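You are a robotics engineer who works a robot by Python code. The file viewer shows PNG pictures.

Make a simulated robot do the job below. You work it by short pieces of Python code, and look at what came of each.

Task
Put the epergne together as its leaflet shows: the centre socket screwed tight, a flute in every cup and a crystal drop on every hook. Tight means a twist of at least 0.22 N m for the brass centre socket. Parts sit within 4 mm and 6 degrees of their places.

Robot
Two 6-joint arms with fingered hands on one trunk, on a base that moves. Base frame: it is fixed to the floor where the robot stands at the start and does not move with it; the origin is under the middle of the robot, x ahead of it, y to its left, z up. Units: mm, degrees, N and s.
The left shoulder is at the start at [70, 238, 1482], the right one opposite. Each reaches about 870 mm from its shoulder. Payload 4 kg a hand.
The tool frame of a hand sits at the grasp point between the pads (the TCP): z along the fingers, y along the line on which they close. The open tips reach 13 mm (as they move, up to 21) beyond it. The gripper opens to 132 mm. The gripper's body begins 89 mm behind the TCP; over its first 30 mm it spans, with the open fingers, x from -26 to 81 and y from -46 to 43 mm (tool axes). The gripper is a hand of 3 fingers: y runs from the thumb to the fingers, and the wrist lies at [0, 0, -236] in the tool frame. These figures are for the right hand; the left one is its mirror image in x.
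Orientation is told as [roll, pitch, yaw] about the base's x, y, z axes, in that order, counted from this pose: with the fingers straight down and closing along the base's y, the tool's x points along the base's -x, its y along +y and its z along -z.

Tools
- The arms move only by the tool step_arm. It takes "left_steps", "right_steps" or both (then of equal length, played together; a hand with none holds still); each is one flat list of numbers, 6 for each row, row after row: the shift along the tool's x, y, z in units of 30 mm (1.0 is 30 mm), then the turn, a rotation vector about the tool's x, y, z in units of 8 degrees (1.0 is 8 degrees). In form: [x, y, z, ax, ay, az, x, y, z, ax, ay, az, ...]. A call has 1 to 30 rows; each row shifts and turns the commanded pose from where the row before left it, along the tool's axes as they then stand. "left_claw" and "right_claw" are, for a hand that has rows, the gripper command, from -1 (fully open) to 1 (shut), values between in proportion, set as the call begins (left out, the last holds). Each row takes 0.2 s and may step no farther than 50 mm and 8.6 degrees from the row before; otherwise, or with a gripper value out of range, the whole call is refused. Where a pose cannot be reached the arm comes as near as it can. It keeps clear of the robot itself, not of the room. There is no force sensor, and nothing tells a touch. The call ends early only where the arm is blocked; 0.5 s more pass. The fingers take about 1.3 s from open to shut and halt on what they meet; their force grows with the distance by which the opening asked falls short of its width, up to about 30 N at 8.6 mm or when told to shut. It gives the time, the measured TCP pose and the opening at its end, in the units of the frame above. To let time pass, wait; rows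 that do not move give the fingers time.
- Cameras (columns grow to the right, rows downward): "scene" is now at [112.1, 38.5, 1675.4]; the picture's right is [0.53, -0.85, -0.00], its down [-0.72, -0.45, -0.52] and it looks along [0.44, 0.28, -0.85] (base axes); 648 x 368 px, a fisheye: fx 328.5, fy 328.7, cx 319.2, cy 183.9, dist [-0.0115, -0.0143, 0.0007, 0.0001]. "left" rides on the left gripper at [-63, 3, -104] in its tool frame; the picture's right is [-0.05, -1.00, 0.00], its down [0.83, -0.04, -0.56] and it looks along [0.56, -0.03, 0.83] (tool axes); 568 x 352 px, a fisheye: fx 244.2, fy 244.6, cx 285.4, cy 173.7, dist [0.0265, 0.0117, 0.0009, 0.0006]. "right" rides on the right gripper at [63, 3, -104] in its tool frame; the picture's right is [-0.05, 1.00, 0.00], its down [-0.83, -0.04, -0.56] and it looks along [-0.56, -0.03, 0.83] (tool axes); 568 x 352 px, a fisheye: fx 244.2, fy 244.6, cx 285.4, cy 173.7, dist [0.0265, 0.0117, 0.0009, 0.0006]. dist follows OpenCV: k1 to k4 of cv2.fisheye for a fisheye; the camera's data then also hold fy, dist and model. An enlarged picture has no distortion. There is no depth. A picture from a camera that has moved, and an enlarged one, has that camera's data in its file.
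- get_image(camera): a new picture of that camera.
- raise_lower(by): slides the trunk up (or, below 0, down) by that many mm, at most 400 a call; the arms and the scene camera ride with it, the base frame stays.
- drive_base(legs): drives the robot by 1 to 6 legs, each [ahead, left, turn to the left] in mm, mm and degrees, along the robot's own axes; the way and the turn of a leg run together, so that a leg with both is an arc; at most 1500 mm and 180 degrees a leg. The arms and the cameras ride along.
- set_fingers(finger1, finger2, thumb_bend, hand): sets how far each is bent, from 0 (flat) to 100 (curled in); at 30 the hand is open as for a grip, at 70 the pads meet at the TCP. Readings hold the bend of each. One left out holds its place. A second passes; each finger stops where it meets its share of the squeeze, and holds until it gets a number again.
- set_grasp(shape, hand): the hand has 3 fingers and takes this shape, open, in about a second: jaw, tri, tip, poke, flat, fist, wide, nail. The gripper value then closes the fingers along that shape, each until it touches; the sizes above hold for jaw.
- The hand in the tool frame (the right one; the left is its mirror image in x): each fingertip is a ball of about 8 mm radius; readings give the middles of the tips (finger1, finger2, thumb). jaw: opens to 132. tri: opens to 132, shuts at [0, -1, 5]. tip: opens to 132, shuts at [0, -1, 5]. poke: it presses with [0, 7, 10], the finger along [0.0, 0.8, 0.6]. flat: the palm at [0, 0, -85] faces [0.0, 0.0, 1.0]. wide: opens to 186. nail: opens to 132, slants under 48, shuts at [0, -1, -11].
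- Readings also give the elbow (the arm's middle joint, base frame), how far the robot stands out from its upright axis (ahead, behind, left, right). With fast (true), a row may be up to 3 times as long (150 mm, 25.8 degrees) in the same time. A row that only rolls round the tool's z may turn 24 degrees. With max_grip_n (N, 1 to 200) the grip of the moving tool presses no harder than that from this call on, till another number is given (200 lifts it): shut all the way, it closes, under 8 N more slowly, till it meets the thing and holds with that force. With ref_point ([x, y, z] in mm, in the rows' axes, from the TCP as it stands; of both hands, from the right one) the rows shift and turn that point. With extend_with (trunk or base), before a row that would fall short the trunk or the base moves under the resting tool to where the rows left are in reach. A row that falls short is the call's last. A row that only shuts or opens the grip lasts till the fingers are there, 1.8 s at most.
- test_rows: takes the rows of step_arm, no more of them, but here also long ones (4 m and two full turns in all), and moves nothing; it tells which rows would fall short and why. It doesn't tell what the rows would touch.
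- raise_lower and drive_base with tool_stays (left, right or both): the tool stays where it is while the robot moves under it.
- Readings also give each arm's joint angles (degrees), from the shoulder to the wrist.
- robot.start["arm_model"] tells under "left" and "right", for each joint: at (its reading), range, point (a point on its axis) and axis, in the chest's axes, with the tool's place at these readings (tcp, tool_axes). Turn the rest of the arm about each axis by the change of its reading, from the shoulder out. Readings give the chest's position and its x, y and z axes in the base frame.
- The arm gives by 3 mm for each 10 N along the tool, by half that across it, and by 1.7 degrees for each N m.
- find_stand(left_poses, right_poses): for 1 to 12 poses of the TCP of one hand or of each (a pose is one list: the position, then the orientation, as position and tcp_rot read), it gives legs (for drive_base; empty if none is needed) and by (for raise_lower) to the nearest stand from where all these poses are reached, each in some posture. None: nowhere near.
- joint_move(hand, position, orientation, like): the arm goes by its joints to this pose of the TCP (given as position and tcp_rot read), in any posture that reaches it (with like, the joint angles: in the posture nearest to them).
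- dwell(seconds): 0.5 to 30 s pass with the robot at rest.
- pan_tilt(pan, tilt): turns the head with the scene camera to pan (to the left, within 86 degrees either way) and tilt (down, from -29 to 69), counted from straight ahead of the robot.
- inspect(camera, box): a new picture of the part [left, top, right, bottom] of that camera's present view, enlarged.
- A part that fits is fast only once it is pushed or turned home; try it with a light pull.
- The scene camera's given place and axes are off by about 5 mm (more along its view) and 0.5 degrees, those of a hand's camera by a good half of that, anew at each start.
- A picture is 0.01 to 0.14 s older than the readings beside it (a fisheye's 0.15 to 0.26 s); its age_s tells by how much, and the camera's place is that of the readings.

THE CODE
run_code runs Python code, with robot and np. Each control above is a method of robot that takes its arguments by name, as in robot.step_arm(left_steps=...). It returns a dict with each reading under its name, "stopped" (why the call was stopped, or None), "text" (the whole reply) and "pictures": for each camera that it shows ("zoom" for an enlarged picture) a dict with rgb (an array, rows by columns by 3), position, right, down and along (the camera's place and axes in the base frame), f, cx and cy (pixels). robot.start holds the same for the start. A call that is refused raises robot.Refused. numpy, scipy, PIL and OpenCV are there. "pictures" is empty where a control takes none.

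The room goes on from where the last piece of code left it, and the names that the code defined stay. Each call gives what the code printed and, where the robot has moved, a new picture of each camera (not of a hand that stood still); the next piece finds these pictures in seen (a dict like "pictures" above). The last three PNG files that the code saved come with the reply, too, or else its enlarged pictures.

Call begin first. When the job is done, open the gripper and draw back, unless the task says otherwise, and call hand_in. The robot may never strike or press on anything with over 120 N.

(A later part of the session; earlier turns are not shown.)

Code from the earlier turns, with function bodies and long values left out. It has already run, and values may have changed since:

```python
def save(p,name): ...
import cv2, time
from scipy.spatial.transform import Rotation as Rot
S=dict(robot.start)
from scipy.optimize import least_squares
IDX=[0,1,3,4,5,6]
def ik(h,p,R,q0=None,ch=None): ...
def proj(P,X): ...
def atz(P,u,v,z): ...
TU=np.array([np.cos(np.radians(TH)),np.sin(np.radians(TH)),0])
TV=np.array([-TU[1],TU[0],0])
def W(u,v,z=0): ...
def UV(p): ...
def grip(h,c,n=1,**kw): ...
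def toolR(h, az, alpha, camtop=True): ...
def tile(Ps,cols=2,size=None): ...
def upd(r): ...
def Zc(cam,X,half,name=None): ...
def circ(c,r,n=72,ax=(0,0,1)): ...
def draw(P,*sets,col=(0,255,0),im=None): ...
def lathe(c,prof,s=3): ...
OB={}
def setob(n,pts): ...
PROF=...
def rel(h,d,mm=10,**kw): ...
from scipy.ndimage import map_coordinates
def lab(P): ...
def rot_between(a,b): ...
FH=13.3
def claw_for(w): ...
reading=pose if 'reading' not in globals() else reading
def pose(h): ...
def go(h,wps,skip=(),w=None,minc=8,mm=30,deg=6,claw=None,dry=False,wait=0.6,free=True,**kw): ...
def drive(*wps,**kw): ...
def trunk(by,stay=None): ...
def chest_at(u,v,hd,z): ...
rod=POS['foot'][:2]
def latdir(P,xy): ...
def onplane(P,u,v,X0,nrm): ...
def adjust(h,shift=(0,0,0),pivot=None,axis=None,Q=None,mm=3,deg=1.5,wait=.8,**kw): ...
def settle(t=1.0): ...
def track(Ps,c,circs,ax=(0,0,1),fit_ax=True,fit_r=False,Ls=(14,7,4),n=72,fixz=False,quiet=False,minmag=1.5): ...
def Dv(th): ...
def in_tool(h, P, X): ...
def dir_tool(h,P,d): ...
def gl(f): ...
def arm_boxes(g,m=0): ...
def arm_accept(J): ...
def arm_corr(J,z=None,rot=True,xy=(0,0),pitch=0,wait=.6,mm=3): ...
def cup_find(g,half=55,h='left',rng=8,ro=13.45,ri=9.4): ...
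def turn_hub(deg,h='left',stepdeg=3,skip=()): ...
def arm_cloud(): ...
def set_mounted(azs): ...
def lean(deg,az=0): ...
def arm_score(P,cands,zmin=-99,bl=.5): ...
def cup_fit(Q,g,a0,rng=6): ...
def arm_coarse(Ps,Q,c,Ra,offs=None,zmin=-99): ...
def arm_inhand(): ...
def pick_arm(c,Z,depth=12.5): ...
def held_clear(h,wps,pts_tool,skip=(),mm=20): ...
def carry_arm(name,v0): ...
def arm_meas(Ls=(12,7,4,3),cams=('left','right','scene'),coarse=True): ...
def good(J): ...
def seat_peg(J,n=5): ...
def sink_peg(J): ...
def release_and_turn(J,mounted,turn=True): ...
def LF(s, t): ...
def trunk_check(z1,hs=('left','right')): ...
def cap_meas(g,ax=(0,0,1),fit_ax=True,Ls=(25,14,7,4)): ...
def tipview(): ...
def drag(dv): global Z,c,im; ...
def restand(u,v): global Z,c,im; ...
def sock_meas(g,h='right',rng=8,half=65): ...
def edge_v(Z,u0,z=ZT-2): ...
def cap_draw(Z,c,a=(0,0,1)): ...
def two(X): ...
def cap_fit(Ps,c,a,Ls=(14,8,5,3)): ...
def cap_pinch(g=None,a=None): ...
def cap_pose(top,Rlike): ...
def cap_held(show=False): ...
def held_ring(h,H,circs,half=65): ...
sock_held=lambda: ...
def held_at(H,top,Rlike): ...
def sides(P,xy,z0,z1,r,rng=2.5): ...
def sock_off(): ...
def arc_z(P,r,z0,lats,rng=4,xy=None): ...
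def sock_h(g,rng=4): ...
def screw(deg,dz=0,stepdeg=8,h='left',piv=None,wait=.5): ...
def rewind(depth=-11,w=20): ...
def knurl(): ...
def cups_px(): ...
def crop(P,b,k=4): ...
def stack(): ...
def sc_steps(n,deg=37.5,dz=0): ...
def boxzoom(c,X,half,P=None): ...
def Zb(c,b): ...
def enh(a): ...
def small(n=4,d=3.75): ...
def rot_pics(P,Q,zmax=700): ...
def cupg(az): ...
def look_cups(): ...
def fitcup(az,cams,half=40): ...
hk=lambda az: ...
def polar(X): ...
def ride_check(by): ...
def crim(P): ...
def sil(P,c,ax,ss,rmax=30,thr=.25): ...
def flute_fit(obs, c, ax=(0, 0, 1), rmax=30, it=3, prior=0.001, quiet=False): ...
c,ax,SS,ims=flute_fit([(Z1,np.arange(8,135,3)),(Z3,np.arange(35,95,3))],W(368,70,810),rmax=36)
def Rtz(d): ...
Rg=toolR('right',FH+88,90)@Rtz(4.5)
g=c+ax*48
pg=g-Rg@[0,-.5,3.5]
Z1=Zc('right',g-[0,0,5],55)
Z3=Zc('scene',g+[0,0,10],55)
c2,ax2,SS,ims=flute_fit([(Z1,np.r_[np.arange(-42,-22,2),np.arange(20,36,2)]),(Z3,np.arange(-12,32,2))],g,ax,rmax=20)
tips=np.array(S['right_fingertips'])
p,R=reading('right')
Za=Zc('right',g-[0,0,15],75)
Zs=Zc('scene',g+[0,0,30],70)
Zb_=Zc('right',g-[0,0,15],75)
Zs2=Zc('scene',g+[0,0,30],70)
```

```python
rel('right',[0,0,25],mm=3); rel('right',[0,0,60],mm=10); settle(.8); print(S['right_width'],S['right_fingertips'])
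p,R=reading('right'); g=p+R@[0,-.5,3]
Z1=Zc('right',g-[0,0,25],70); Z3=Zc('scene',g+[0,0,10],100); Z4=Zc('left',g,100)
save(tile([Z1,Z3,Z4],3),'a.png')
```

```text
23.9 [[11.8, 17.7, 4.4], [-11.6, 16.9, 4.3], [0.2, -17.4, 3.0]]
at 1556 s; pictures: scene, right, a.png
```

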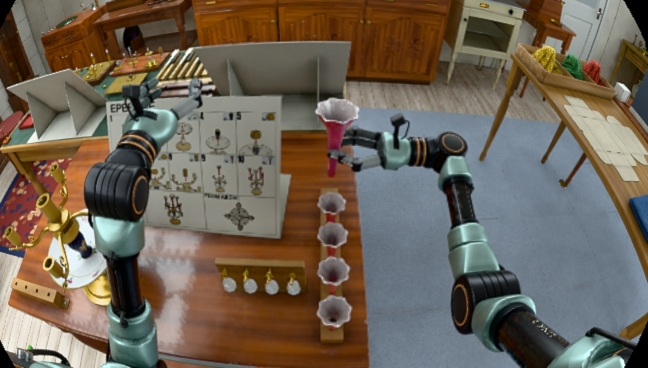

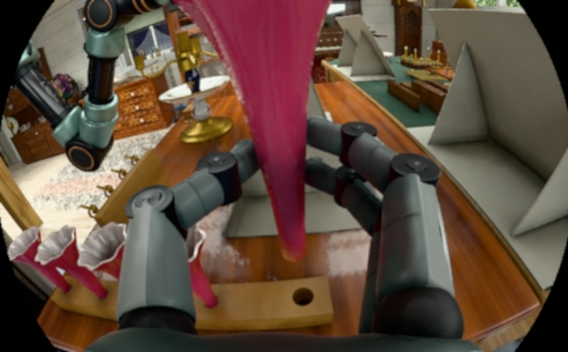

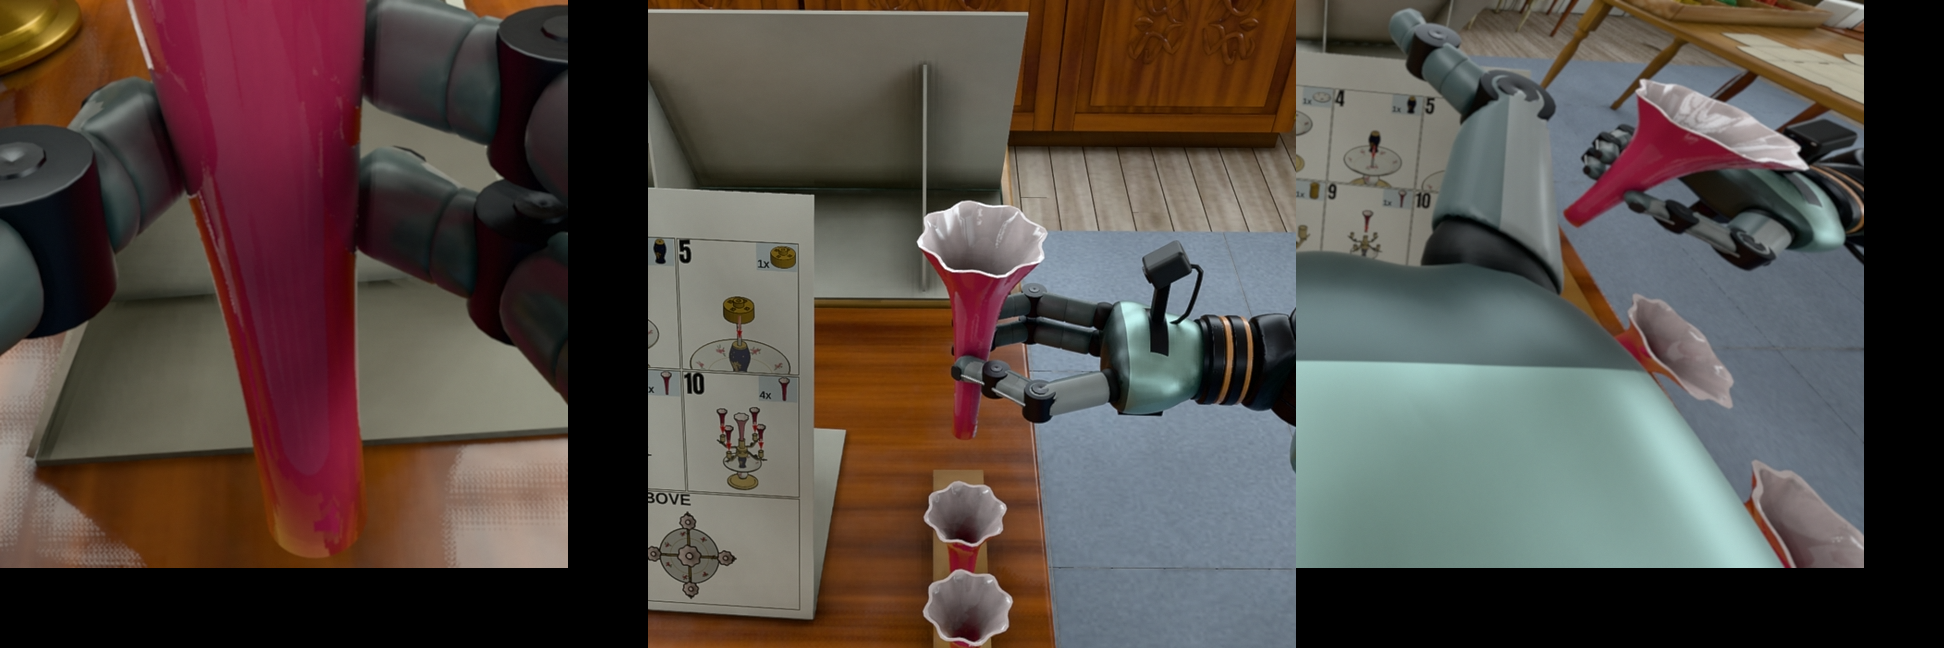

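```python
Z3=Zc('scene',g+[0,0,0],70)
c2,ax2,SS,ims=flute_fit([(Z1,np.arange(-66,-22,2)),(Z3,np.r_[np.arange(-70,-36,2),np.arange(28,56,2)])],g,[0,0,1],rmax=24)
print('in tool',in_tool('right',Z1,c2),dir_tool('right',Z1,ax2).round(3)); print([(m[0],round(m[2],1)) for m in SS[1]])
for L in (72,76): ims[0]=draw(Z1,circ(c2-ax2*L,8,30,ax2),im=ims[0],col=(255,255,0) if L==72 else (0,255,255)); ims[1]=draw(Z3,circ(c2-ax2*L,8,20,ax2),im=ims[1],col=(255,255,0) if L==72 else (0,255,255))
save(tile(ims,2),'a.png')
```

```text
flute [374.02  63.19 955.76] tilt u,v [-0.6 -2. ] n [22, 31] res 0.2
in tool [ 0.91 -0.23 -0.6 ] [ 1.   -0.09 -0.03]
[(np.int64(-70), np.float64(8.9)), (np.int64(-68), np.float64(8.9)), (np.int64(-66), np.float64(8.5)), (np.int64(-64), np.float64(8.3)), (np.int64(-62), np.float64(8.4)), (np.int64(-60), np.float64(8.5)), (np.int64(-58), np.float64(8.6)), (np.int64(-56), np.float64(8.8)), (np.int64(-54), np.float64(8.8)), (np.int64(-52), np.float64(8.8)), (np.int64(-50), np.float64(9.0)), (np.int64(-48), np.float64(9.2)), (np.int64(-46), np.float64(9.0)), (np.int64(-44), np.float64(9.2)), (np.int64(-42), np.float64(9.0)), (np.int64(-40), np.float64(9.2)), (np.int64(-38), np.float64(9.3)), (np.int64(28), np.float64(14.7)), (np.int64(30), np.float64(14.8)), (np.int64(32), np.float64(15.0)), (np.int64(34), np.float64(15.1)), (np.int64(36), np.float64(15.7)), (np.int64(38), np.float64(16.2)), (np.int64(40), np.float64(16.4)), (np.int64(42), np.float64(16.7)), (np.int64(44), np.float64(17.4)), (np.int64(46), np.float64(17.5)), (np.int64(48), np.float64(18.1)), (np.int64(50), np.float64(18.9)), (np.int64(52), np.float64(17.5)), (np.int64(54), np.float64(17.9))]
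at 1556 s; pictures: a.png
```

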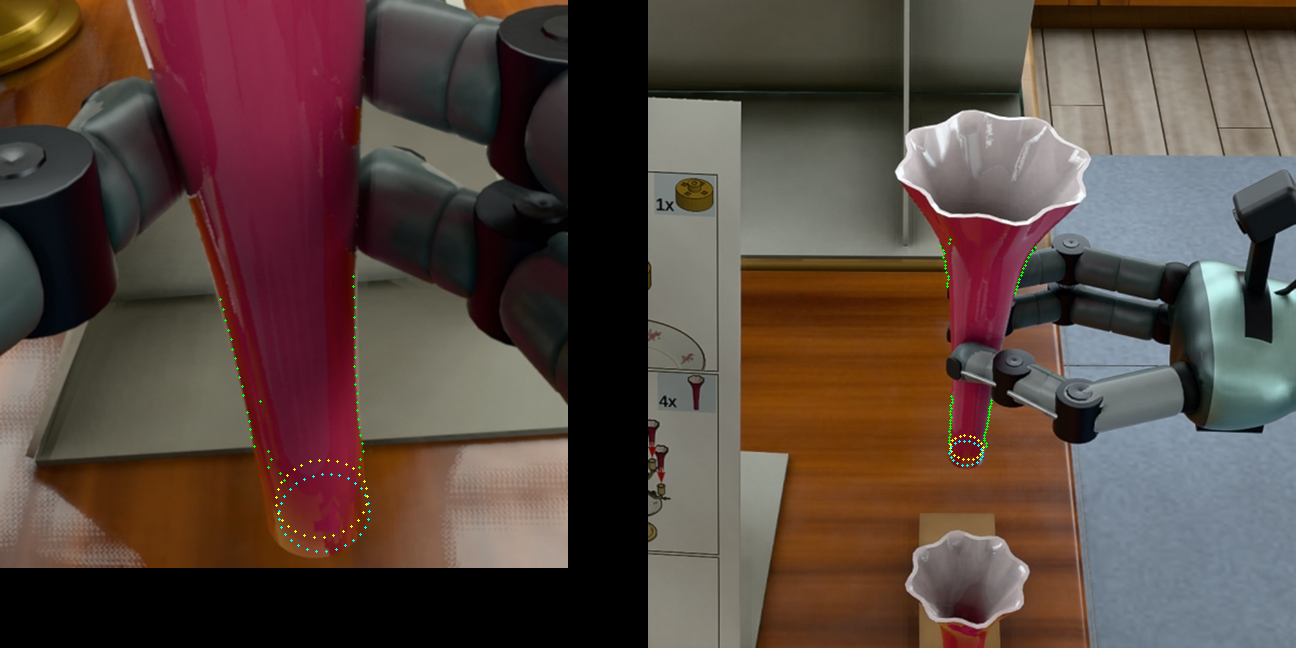

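```python
a_=dir_tool('right',Z1,ax2); HF=[in_tool('right',Z1,c2)-77*a_,a_]; print(HF)
def fl_pose(h,tip,az,H=None):
    H=HF if H is None else H; return held_at(H,tip,toolR(h,FH+az,90))
for (ub,vb,hd_,z) in ((-400,250,30,1480),(-400,300,35,1480),(-350,300,35,1480),(-350,340,30,1480),(-380,250,20,1480)):
    ch=chest_at(ub,vb,hd_,z)
    for az in (45,60,75):
        p,R=fl_pose('right',[*rod,1065],az); q,e=ik('right',p,R,[10,5,0,90,60,-60,20],ch)
        print((ub,vb,hd_),az,round(e,1),q[IDX].round(0),end=' | ')
        d=Dv(az-90); q,e=ik('left',np.array([*rod,1080])-d*190,toolR('left',FH+az-90,88),[10,5,0,90,-60,-60,100],ch); print('L',round(e,1),q[IDX].round(0))
```

```text
[array([-75.75,   6.56,   1.98]), array([ 1.  , -0.09, -0.03])]
(-400, 250, 30) 45 24.5 [  3. -23.  82.  83. -16. -12.] | L 0.0 [ 35.  17.  27. 103. -91. -25.]
(-400, 250, 30) 60 0.0 [  4. -20.  84.  68. -28.   7.] | L 0.0 [  5.  18.  72. 112. -66. -12.]
(-400, 250, 30) 75 0.0 [ 11. -11.  79.  76. -43.   7.] | L 0.0 [-12.  12.  93. 109. -45. -11.]
(-400, 300, 35) 45 0.0 [ -7. -20.  97.  62. -13.  13.] | L 0.0 [ 29.   9.  41.  98. -87. -19.]
(-400, 300, 35) 60 0.0 [ -3.  -9.  96.  71. -27.  16.] | L 0.0 [  4.   8.  76. 100. -67.  -9.]
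(-400, 300, 35) 75 0.0 [  2.   1.  91.  84. -40.  12.] | L 0.0 [-13.  -0.  95.  94. -50.  -9.]
(-350, 300, 35) 45 17.2 [-13. -23. 100.  77. -17.  -5.] | L 0.0 [ 19.  13.  55. 102. -87. -15.]
(-350, 300, 35) 60 0.0 [-11. -16. 102.  68. -29.  11.] | L 0.0 [ -3.  13.  84. 105. -66.  -9.]
(-350, 300, 35) 75 0.0 [ -5.  -5.  98.  78. -41.  13.] | L 0.0 [-20.   6. 100. 101. -49. -11.]
(-350, 340, 30) 45 17.0 [-16. -23. 103.  75. -23.  -3.] | L 0.0 [  8.  16.  70. 106. -81. -12.]
(-350, 340, 30) 60 0.0 [-12. -16. 104.  70. -34.  10.] | L 0.0 [-12.  15.  92. 108. -60. -10.]
(-350, 340, 30) 75 0.0 [ -5.  -5.  99.  79. -46.  12.] | L 0.0 [-27.   4. 105. 103. -45. -15.]
(-380, 250, 20) 45 71.5 [ 10. -23.  66.  97. -31. -28.] | L 0.0 [ 14.  30.  51. -59.  84. 160.]
(-380, 250, 20) 60 33.6 [ 10. -23.  71.  78. -39.  -8.] | L 0.0 [-11.  33.  81. -46.  56. 159.]
(-380, 250, 20) 75 0.0 [ 13. -22.  71.  69. -48.   1.] | L 0.0 [-26.  26.  99. -41.  34. 151.]
at 1556 s; pictures: none, as the robot has not moved
```

```python
del OB['tall']
trunk(298); drive([*W(-400,90)[:2],13.3],[*W(-400,90)[:2],48.3],[*W(-400,300)[:2],48.3])
upd(robot.pan_tilt(pan=-8,tilt=42)); settle(.5); print(UV(pose('right')[0]),UV(pose('left')[0]),S['right_width'])
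```

```text
chest z 1479.0 L [ 358.54  346.1  1415.7 ] R [ 374.68   64.02 1252.2 ]
base [-396.16  299.78] 34.2 t 1566.7
[ 126.78  628.9  1252.  ] [ -45.86  852.72 1415.  ] 22.6
at 1568 s; pictures: scene, right, left
```

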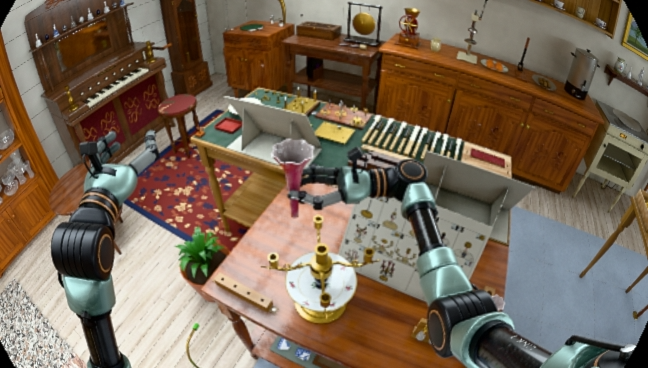

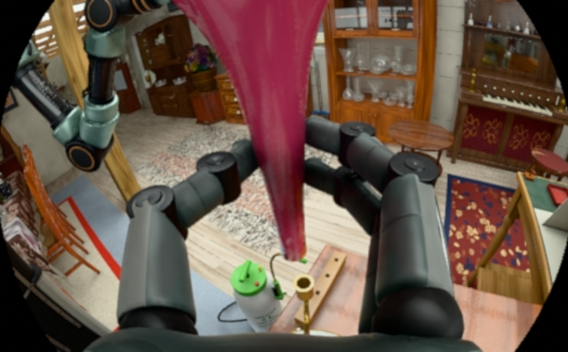

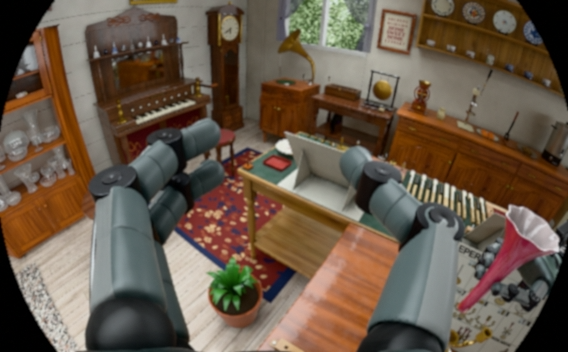

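```python
p,R=fl_pose('right',[*rod,1088],75)
go('right',[(p+[0,0,60],R),(p,R)],w=23,deg=4,mm=20)
d=Dv(-15); po=np.array([*rod,1075])-d*180; Ro=toolR('left',FH-15,88)
go('left',[(W(-60,720,1250),toolR('left',FH+15,88)),(po,Ro)],w=60)
ZR=Zc('right',[*rod,1080],60); ZL=Zc('left',[*rod,1130],95); ZS=Zc('scene',[*rod,1110],80)
save(tile([ZR,ZL,ZS],3),'a.png')
```

```text
sim right: n=15 ikerr 0.0 dq 5 qend [  2.  -1.  96.  78. -42.  19.] j1min -1.0 [(84.8, 'socket', 'fmid'), (115.8, 'mnt3', 'fbase'), (119.9, 'mnt2', 'bracket')]
right at [ 147.37  576.05 1164.9 ] err [-3.2 -0.7  0.8] 0.2 w 22.0
sim left: n=15 ikerr 0.0 dq 12 qend [-13.  -0.  94.  95. -49. -10.] j1min -0.0 [(87.0, 'mnt1', 'ftip'), (92.5, 'mnt2', 'ttip'), (154.2, 'socket', 'ftip')]
left at [ -23.68  623.57 1076.5 ] err [-0.5  1.4  1.5] 0.5 w 59.8
at 1577 s; pictures: scene, right, left, a.png
```

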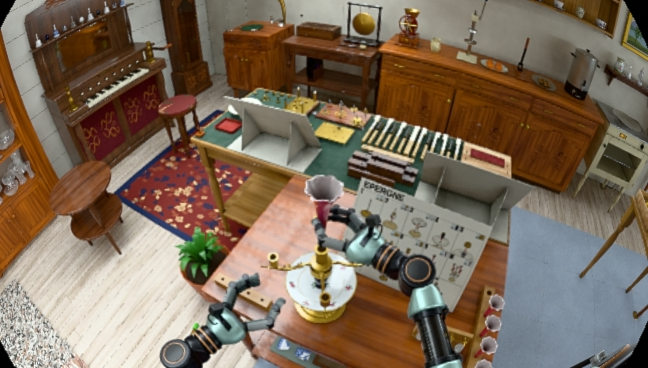

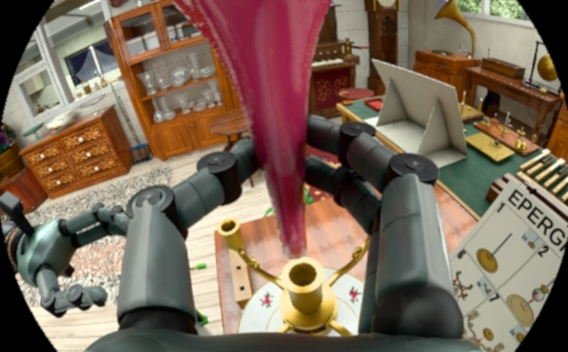

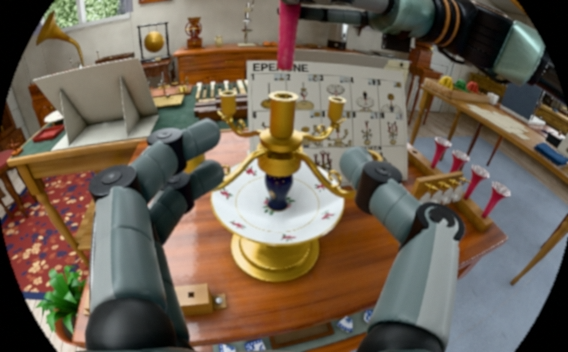

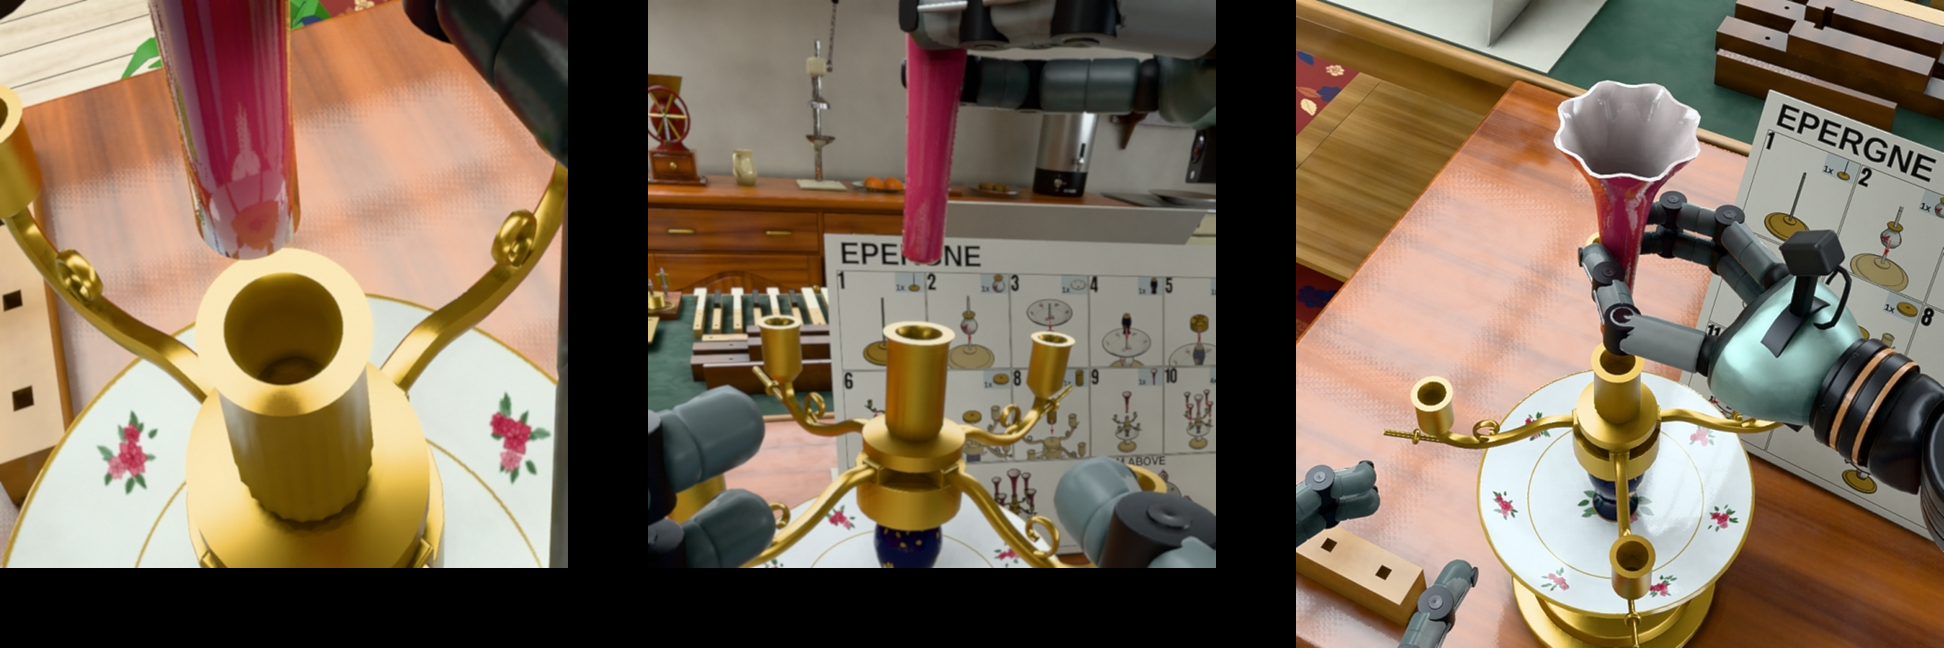

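```python
RT=lambda s: np.interp(s,[0,20,40,60,80,100],[7.95,8.55,9.35,10.45,11.7,13.4])
def fl_line(P,tip,ax,s0,s1,rf,rng=6):
    # returns lateral dir n, lateral offset at the tip, lateral slope, drawn points
    I=lab(P); ax=np.array(ax)/np.linalg.norm(ax); ss=np.linspace(s0,s1,28); n=np.cross(tip-P['position'],ax); n/=np.linalg.norm(n)
    t=np.arange(-rng-16,rng+16,.05); X=(tip+ss[:,None]*ax)[:,None,:]+t[None,:,None]*n; uv=proj(P,X)
    val=np.stack([map_coordinates(I[...,j],[uv[...,1],uv[...,0]],order=1,mode='nearest') for j in range(3)],-1)
    G=np.sqrt(np.linalg.norm(np.gradient(val,axis=1)*[.7,1,1],axis=2)); Cm=np.clip(map_coordinates(crim(P),[uv[...,1],uv[...,0]],order=1,mode='nearest'),0,.6)
    G/=G.max(); r=rf(ss); w=(ss-s0)/(s1-s0); rows=np.arange(len(ss))
    def score(o0,o1,k):
        o=o0[...,None]+(o1-o0)[...,None]*w; f=lambda A,x: A[rows,np.clip(np.round((x-t[0])/.05).astype(int),0,len(t)-1)]
        return (f(G,o-r*k)+f(G,o+r*k)+.3*(f(Cm,o-.7*r)+f(Cm,o+.7*r)-f(Cm,o-r-1.5)-f(Cm,o+r+1.5))).mean(-1)
    a=np.arange(-rng,rng,.1); O0,D=np.meshgrid(a,np.arange(-4,4,.1)); best=(-9,)
    for k in (.96,.98,1,1.02,1.04):
        sc=score(O0,O0+D,k); i=np.unravel_index(np.argmax(sc),sc.shape)
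        if sc[i]>best[0]: best=(sc[i],O0[i],D[i],k)
    _,o0,d,k=best; sl=d/(s1-s0); o=o0+d*w; C=tip+ss[:,None]*ax+o[:,None]*n
    return n,o0-sl*s0,sl,k,np.vstack([C-(r*k)[:,None]*n,C+(r*k)[:,None]*n])
def align(h,g,ro,ri,rf,cams,H=None,half=(45,50),s1=(50,55),cup=None):
    H=HF if H is None else H; p,R=reading(h); tip=p+R@H[0]; ax=R@H[1]; mt=[];ma=[];mc=[];ims=[]
    for k,cn in enumerate(cams):
        Z=Zc(cn,(tip+ax*22+g)/2+[0,0,0 if cn==h else 8],half[min(k,1)]+max(0,(tip[2]-g[2]))*.3)
        if cn==h: Zh=Z; tip_=reading(h)[0]
        n,o,sl,kk,pts=fl_line(Z,tip,ax,4 if cn!=h else 10,s1[min(k,1)],rf)
        t_=tip+o*n; a_=ax+sl*n; nh=latdir(Z,g)
        if cup is None or cup[k]:
            g0=g.copy(); I=lab(Z); th=np.linspace(0,2*np.pi,60,endpoint=False); U=np.c_[np.cos(th),np.sin(th),0*th]
            smp=lambda X:(lambda uv:np.stack([map_coordinates(I[...,j],[uv[...,1],uv[...,0]],order=1,mode='nearest') for j in range(3)],-1))(proj(Z,X))
            dn=np.cross(nh,g-Z['position']); dn/=np.linalg.norm(dn); oo=np.arange(-7,7.1,.4); D=np.array([a*nh+b*dn for a in oo for b in oo]); C=(g+D)[:,None,:]
            sc=sum(np.sqrt(np.linalg.norm(smp(C+U*(r-.6))-smp(C+U*(r+.6)),axis=-1)).mean(1) for r in (ro,ri)); g0=g+D[np.argmax(sc)]
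            c_,_,_=track([Z],g0,[(ro,0),(ri,0)],fit_ax=False,fixz=True,Ls=(6,4,3),quiet=True)
            o_,d_=Z['position'],c_-Z['position']; c_=o_+d_*((g-o_)@d_)/(d_@d_); c2=g+((c_-g)@nh)*nh
            ims.append(draw(Z,pts,circ(c_,ro,36),circ(c_,ri,30))); mc.append((nh,(c_-g)@nh))
        else: c2=g; ims.append(draw(Z,pts))
        # flute line in this view as a plane through the camera
        N=np.cross(t_-Z['position'],a_); N/=np.linalg.norm(N); N*=np.sign(N@nh)
        mt.append((N,N@(t_-tip))); ma.append((N,-N[2]))
        print(cn,'k',kk,'tip-cup lateral',round((t_-c2)@nh,2))
    A=np.array([N[:2] for N,_ in mt]); dt=np.linalg.lstsq(A,[b for _,b in mt],rcond=None)[0]; da=np.linalg.lstsq(A,[b for _,b in ma],rcond=None)[0]
    T=tip+np.r_[dt,0]; a=np.r_[da,1]; a/=np.linalg.norm(a)
    G=g+np.r_[np.linalg.lstsq(np.array([n[:2] for n,_ in mc]),[b for _,b in mc],rcond=None)[0],0] if len(mc)>1 else g
    print('tip',UV(T),'cup',UV(G),'cup-tip du,dv',round((G-T)@TU,2),round((G-T)@TV,2),'tilt u,v',np.degrees([a@TU,a@TV]).round(1)); save(tile(ims,len(ims)),'a.png')
    return T,a,G
T_,A_,G_=align('right',np.array([*rod,1055.]),17,11.4,RT,['right','left'])
```

```text
right k 1 tip-cup lateral -2.37
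left k 1 tip-cup lateral -0.63
tip [ 147.48  577.56 1088.64] cup [ 149.67  576.3  1055.  ] cup-tip du,dv 2.2 -1.26 tilt u,v [ 0.8 -1.4]
at 1577 s; pictures: a.png
```

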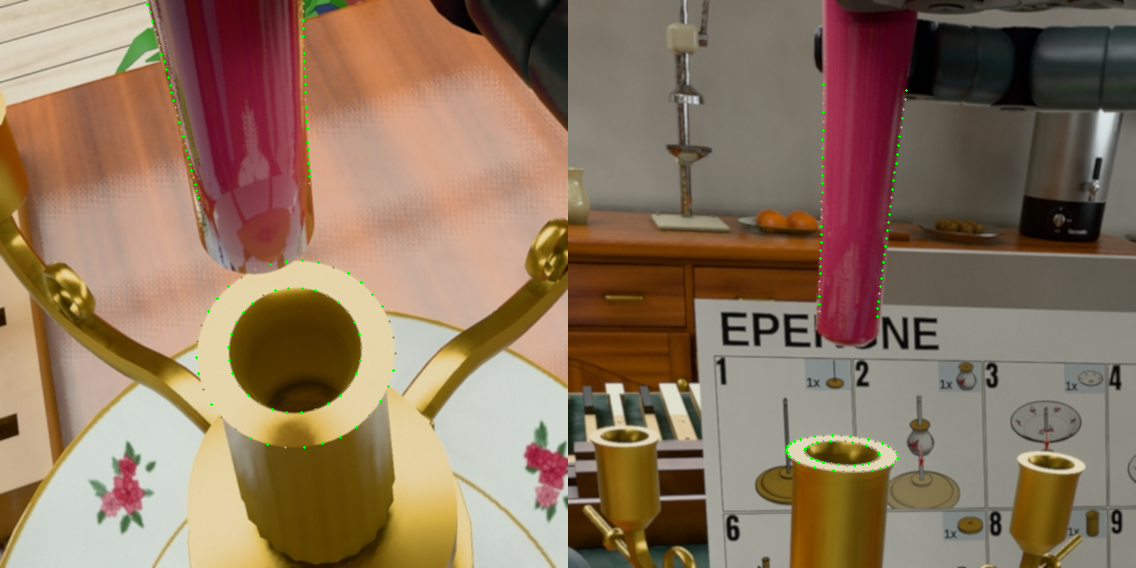

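```python
def fix_and_lower(h,T,a,G,z,H=None,mm=4):
    H=HF if H is None else H; pr,Rr=reading(h); H[:]=[Rr.T@(T-pr),Rr.T@a]; p,R=pose(h); piv=p+R@H[0]
    Q=rot_between(a,[0,0,1]); adjust(h,shift=np.r_[(G-T)[:2],0],pivot=piv,Q=Q,mm=2,wait=0); rel(h,[0,0,z-T[2]],mm=mm); settle(.8)
fix_and_lower('right',T_,A_,G_,1061)
T_,A_,G_=align('right',G_,17,11.4,RT,['right','left'],cup=[False,True])
```

```text
right k 1 tip-cup lateral 1.8
left k 1.02 tip-cup lateral 0.61
tip [ 151.29  575.03 1060.63] cup [ 149.67  576.3  1055.  ] cup-tip du,dv -1.62 1.28 tilt u,v [0.2 0.5]
at 1580 s; pictures: scene, right, a.png
```

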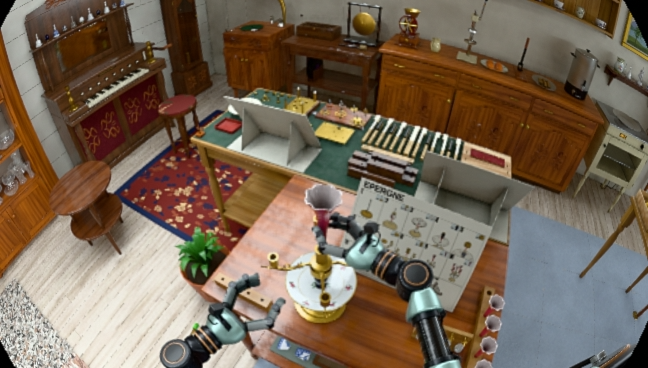

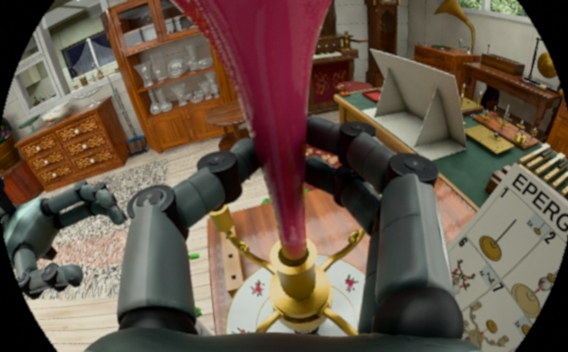

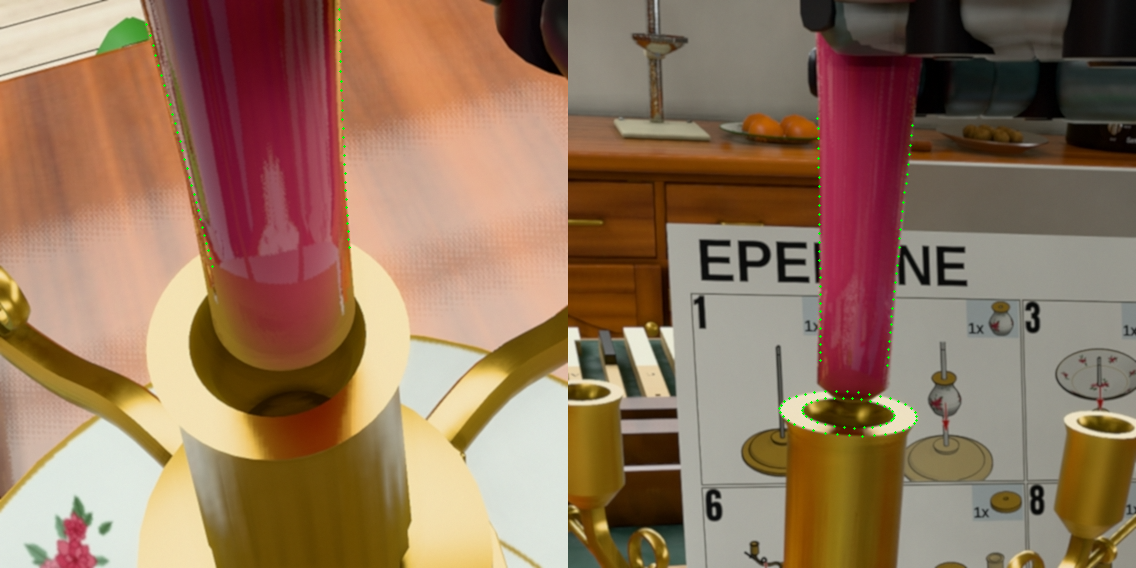

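```python
T_,A_,G_=align('right',G_,17,11.4,RT,['right','left'])
if np.linalg.norm((G_-T_)[:2])<2.5:
    fix_and_lower('right',T_,A_,G_,1043,mm=2)
    ZR=Zc('right',[*rod,1065],45); ZL=Zc('left',[*rod,1075],55); save(tile([ZR,ZL],2),'b.png'); print(S['right_width'],reading('right')[0]-pose('right')[0])
```

```text
right k 1 tip-cup lateral 1.98
left k 1.02 tip-cup lateral 0.61
tip [ 151.29  575.03 1060.63] cup [ 149.47  576.16 1055.  ] cup-tip du,dv -1.82 1.13 tilt u,v [0.2 0.5]
20.7 [-0.78 -1.18 -0.52]
at 1584 s; pictures: scene, right, a.png, b.png
```

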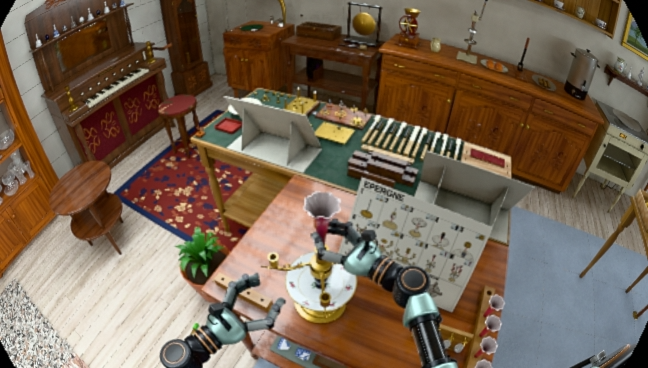

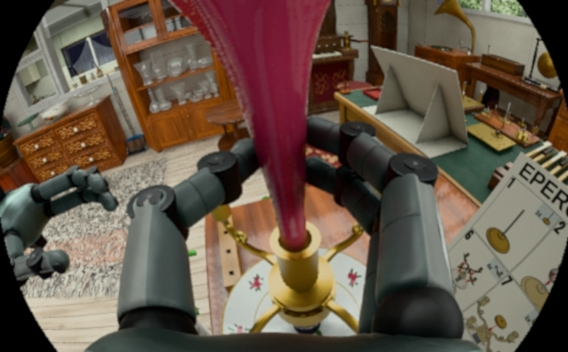

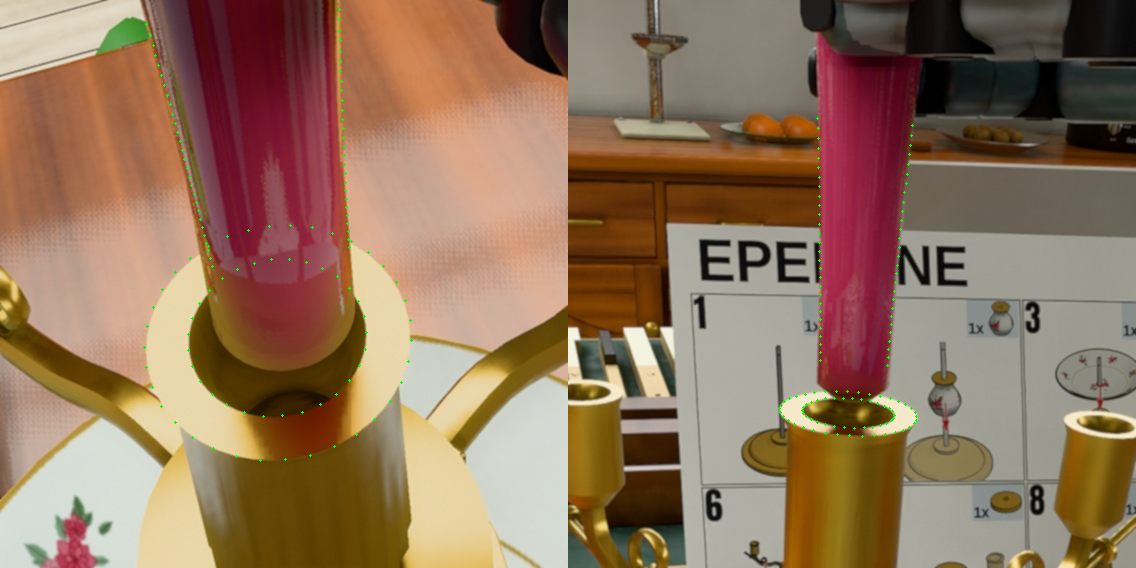

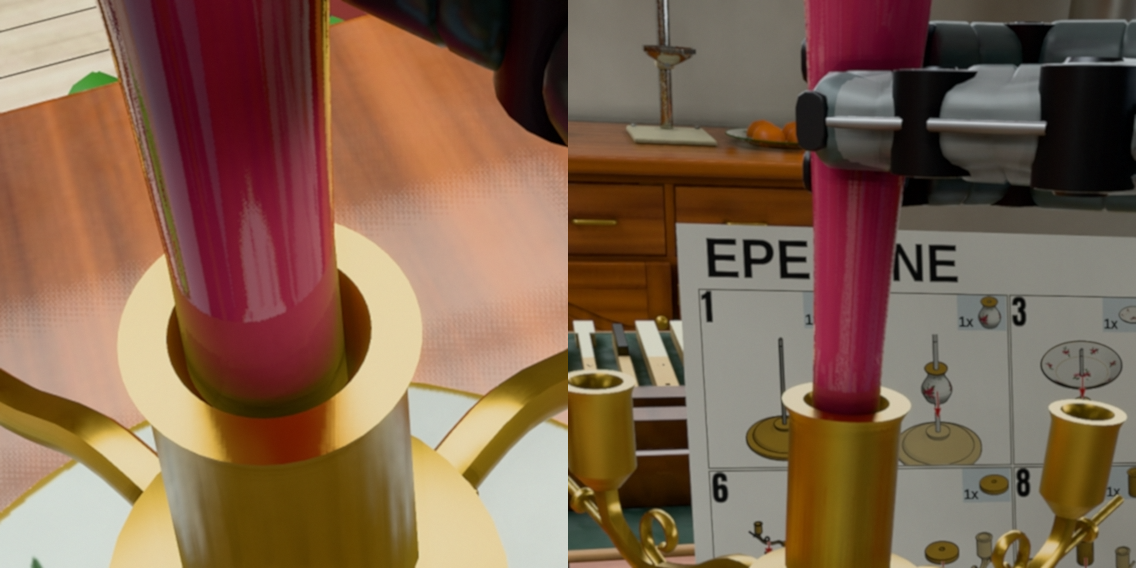

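```python
def shift_px(A,B,box):
    a=cv2.cvtColor(A['rgb'],cv2.COLOR_RGB2GRAY).astype(np.float32); b=cv2.cvtColor(B['rgb'],cv2.COLOR_RGB2GRAY).astype(np.float32)
    x0,y0,x1,y1=[int(v) for v in box]; m=cv2.matchTemplate(b,a[y0:y1,x0:x1],cv2.TM_CCOEFF_NORMED); _,sc,_,(x,y)=cv2.minMaxLoc(m)
    sub=lambda l,c,r:0 if l-2*c+r==0 else (l-r)/(2*(l-2*c+r))
    return np.array([x+sub(m[y,x-1],m[y,x],m[y,x+1])-x0,y+sub(m[y-1,x],m[y,x],m[y+1,x])-y0]),sc
def sink(h,mouth,rm,steps,c='scene'):
    b=boxzoom(c,mouth,rm*2); Z0=Zb(c,b); uv=proj(Z0,circ(mouth,rm*.72,20)); box=[*uv.min(0),*uv.max(0)]; k=(proj(Z0,mouth-[0,0,1])-proj(Z0,mouth)); tot=0
    for d in steps:
        rel(h,[0,0,-d],mm=1.5); settle(.6); tot+=d; Z=Zb(c,b); s,sc=shift_px(Z0,Z,box); m=s@k/(k@k)
        print('hand',tot,'flute',round(m,1),'side',round((s[0]*k[1]-s[1]*k[0])/(k@k),1),round(sc,2),'w',S[h+'_width'],'dz',(reading(h)[0]-pose(h)[0])[2].round(1))
        if tot-m>2.2: print('bottomed'); break
    return Z0,Z
rel('right',pose('right')[1][:,1]*.7,mm=1); settle(.5)
p,R=reading('right'); Z0,Z=sink('right',p+R@(HF[0]+170*HF[1]),38,[4,4,3,3,3,3,3])
ZR=Zc('right',[*rod,1065],45); ZL=Zc('left',[*rod,1075],55); save(tile([ZR,ZL,Z],3),'b.png')
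```

```text
hand 4 flute 2.3 side -1.6 0.99 w 20.8 dz 0.7
hand 8 flute 4.2 side -0.3 0.99 w 20.8 dz 1.8
bottomed
at 1588 s; pictures: scene, right, b.png
```

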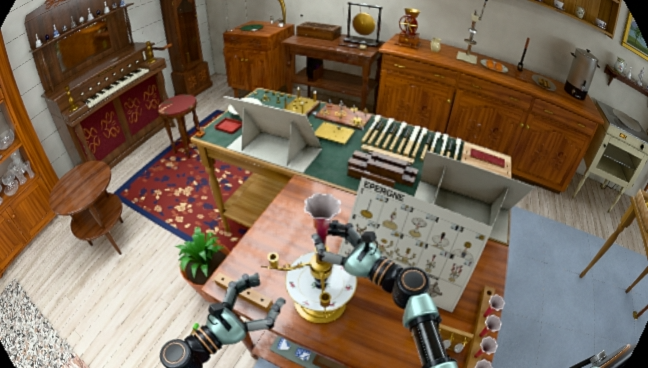

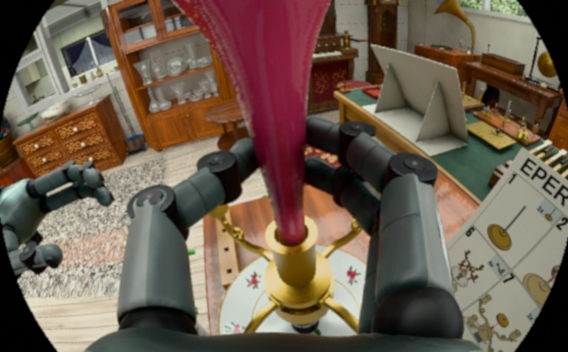

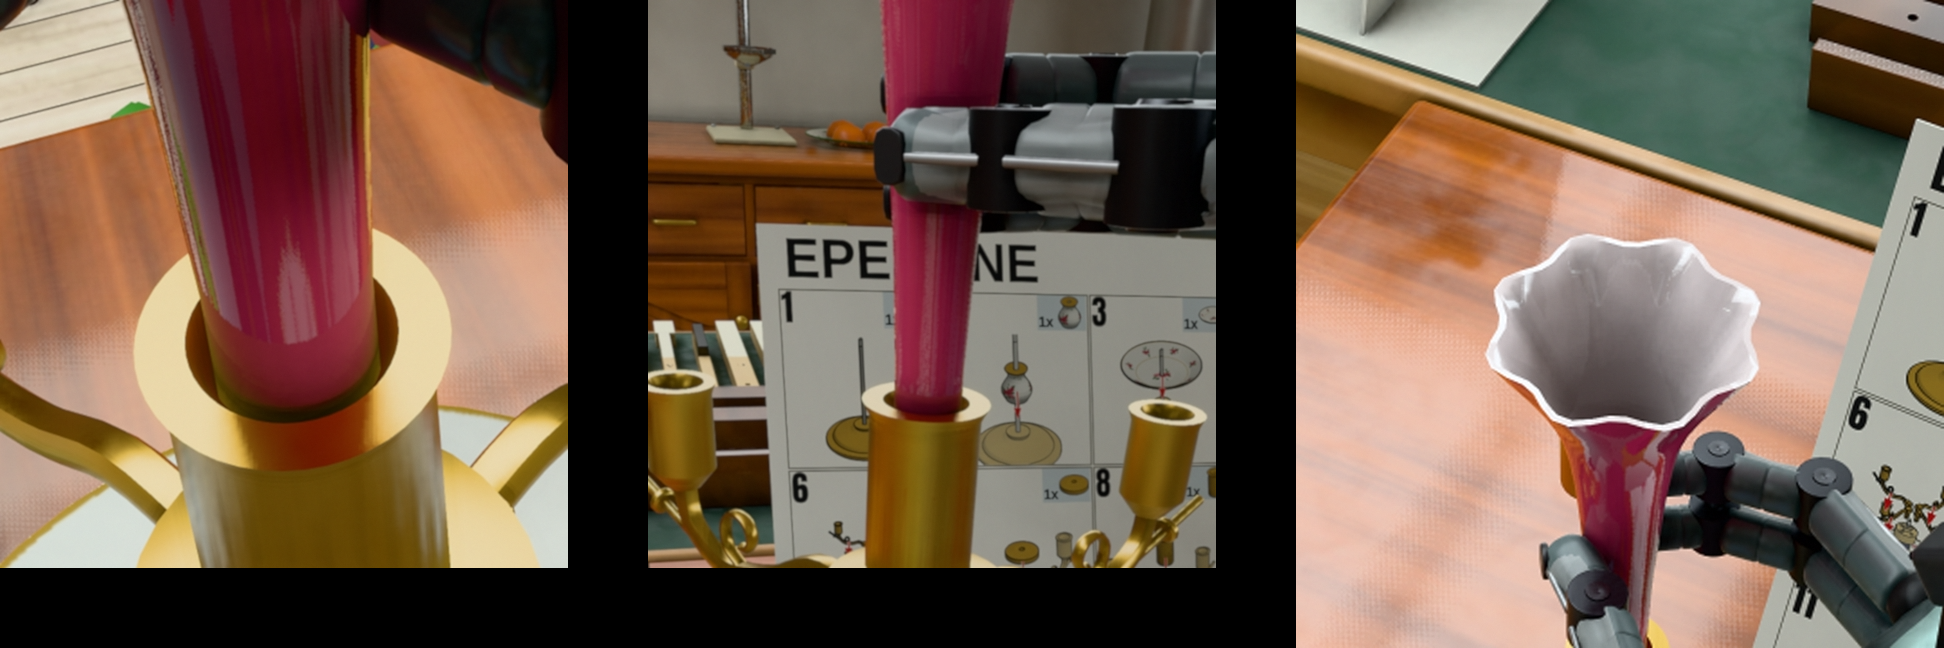

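```python
go('left',[(po+[0,0,40],toolR('left',FH-15,108))],w=60)
p,R=reading('right'); Z0,Z=sink('right',p+R@(HF[0]+160*HF[1]),50,[3,3,3,3,3,3],c='left')
ZR=Zc('right',[*rod,1065],45); ZL=Zc('left',[*rod,1075],55); save(tile([ZR,ZL,Z],3),'b.png'); print('tip z',(reading('right')[0]+reading('right')[1]@HF[0])[2])
```

```text
sim left: n=4 ikerr 0.0 dq 9 qend [-10.  -1.  83. 122. -59. -32.] j1min -1.0 [(90.8, 'mnt1', 'ftip'), (98.4, 'mnt2', 'ttip'), (154.5, 'socket', 'ftip')]
left at [ -24.24  621.65 1114.6 ] err [-0.6 -0.6 -0.4] 0.3 w 59.8
Traceback (most recent call last):
  File "code282", line 2, in <module>
    p,R=reading('right'); Z0,Z=sink('right',p+R@(HF[0]+160*HF[1]),50,[3,3,3,3,3,3],c='left')
                               ~~~~^^^^^^^^^^^^^^^^^^^^^^^^^^^^^^^^^^^^^^^^^^^^^^^^^^^^^^^^^
  File "code281", line 7, in sink
    b=boxzoom(c,mouth,rm*2); Z0=Zb(c,b); uv=proj(Z0,circ(mouth,rm*.72,20)); box=[*uv.min(0),*uv.max(0)]; k=(proj(Z0,mouth-[0,0,1])-proj(Z0,mouth)); tot=0
                                ~~^^^^^
  File "code249", line 6, in Zb
    def Zb(c,b): return fix(robot.inspect(camera=c,box=b)['pictures']['zoom'],c)
                            ~~~~~~~~~~~~~^^^^^^^^^^^^^^^^
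Refused: -19 is not a number from 0 to 352
at 1590 s; pictures: scene, left
```

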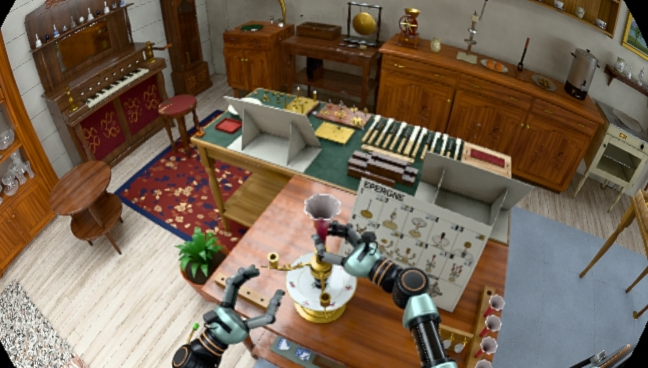

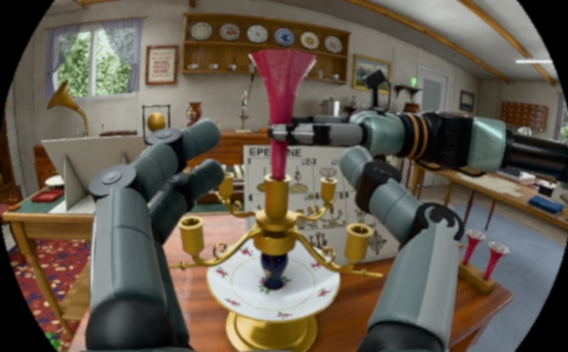

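```python
def clampbox(b,c):
    Wd,H=(648,368) if c=='scene' else (568,352); b=list(b)
    for i,m in ((0,Wd),(1,H)):
        if b[i]<0: b[i+2]-=b[i]; b[i]=0
        if b[i+2]>m: b[i]-=b[i+2]-m; b[i+2]=m
    return b
def maskpic(P): return {'rgb':np.dstack([np.clip(crim(P)*400-40,0,255).astype(np.uint8)]*3)}
def sink(h,mouth,rm,steps,c='left',tol=2.2):
    b=clampbox(boxzoom(c,mouth-[0,0,15],rm*1.7),c); Z0=Zb(c,b); uv=proj(Z0,np.vstack([circ(mouth+[0,0,8],rm*1.15,20),circ(mouth-[0,0,30],rm*.7,20)])); box=np.clip([*uv.min(0),*uv.max(0)],12,556); k=(proj(Z0,mouth-[0,0,1])-proj(Z0,mouth)); tot=0
    for d in steps:
        rel(h,[0,0,-d],mm=1.5); settle(.6); tot+=d; Z=Zb(c,b); s,sc=shift_px(maskpic(Z0),maskpic(Z),box); m=s@k/(k@k)
        print('hand',tot,'flute',round(m,1),'side',round((s[0]*k[1]-s[1]*k[0])/(k@k),1),round(sc,2),'w',S[h+'_width'],'dz',(reading(h)[0]-pose(h)[0])[2].round(1))
        if tot-m>tol: print('bottomed'); break
    return Z0,Z
p,R=reading('right'); Z0,Z=sink('right',p+R@(HF[0]+170*HF[1]),38,[3,3,3,3,3,3],c='left')
ZR=Zc('right',[*rod,1065],45); ZL=Zc('left',[*rod,1075],55); save(tile([ZR,ZL,Z],3),'b.png'); print('tip z',(reading('right')[0]+reading('right')[1]@HF[0])[2])
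```

```text
hand 3 flute 3.5 side -0.6 0.99 w 20.8 dz 1.3
hand 6 flute 6.5 side -0.8 0.98 w 20.7 dz 0.7
hand 9 flute 6.8 side 2.3 0.98 w 18.6 dz -0.2
hand 12 flute 6.7 side 9.2 0.93 w 17.1 dz 0.9
bottomed
tip z 1024.026292948625
at 1596 s; pictures: scene, right, b.png
```

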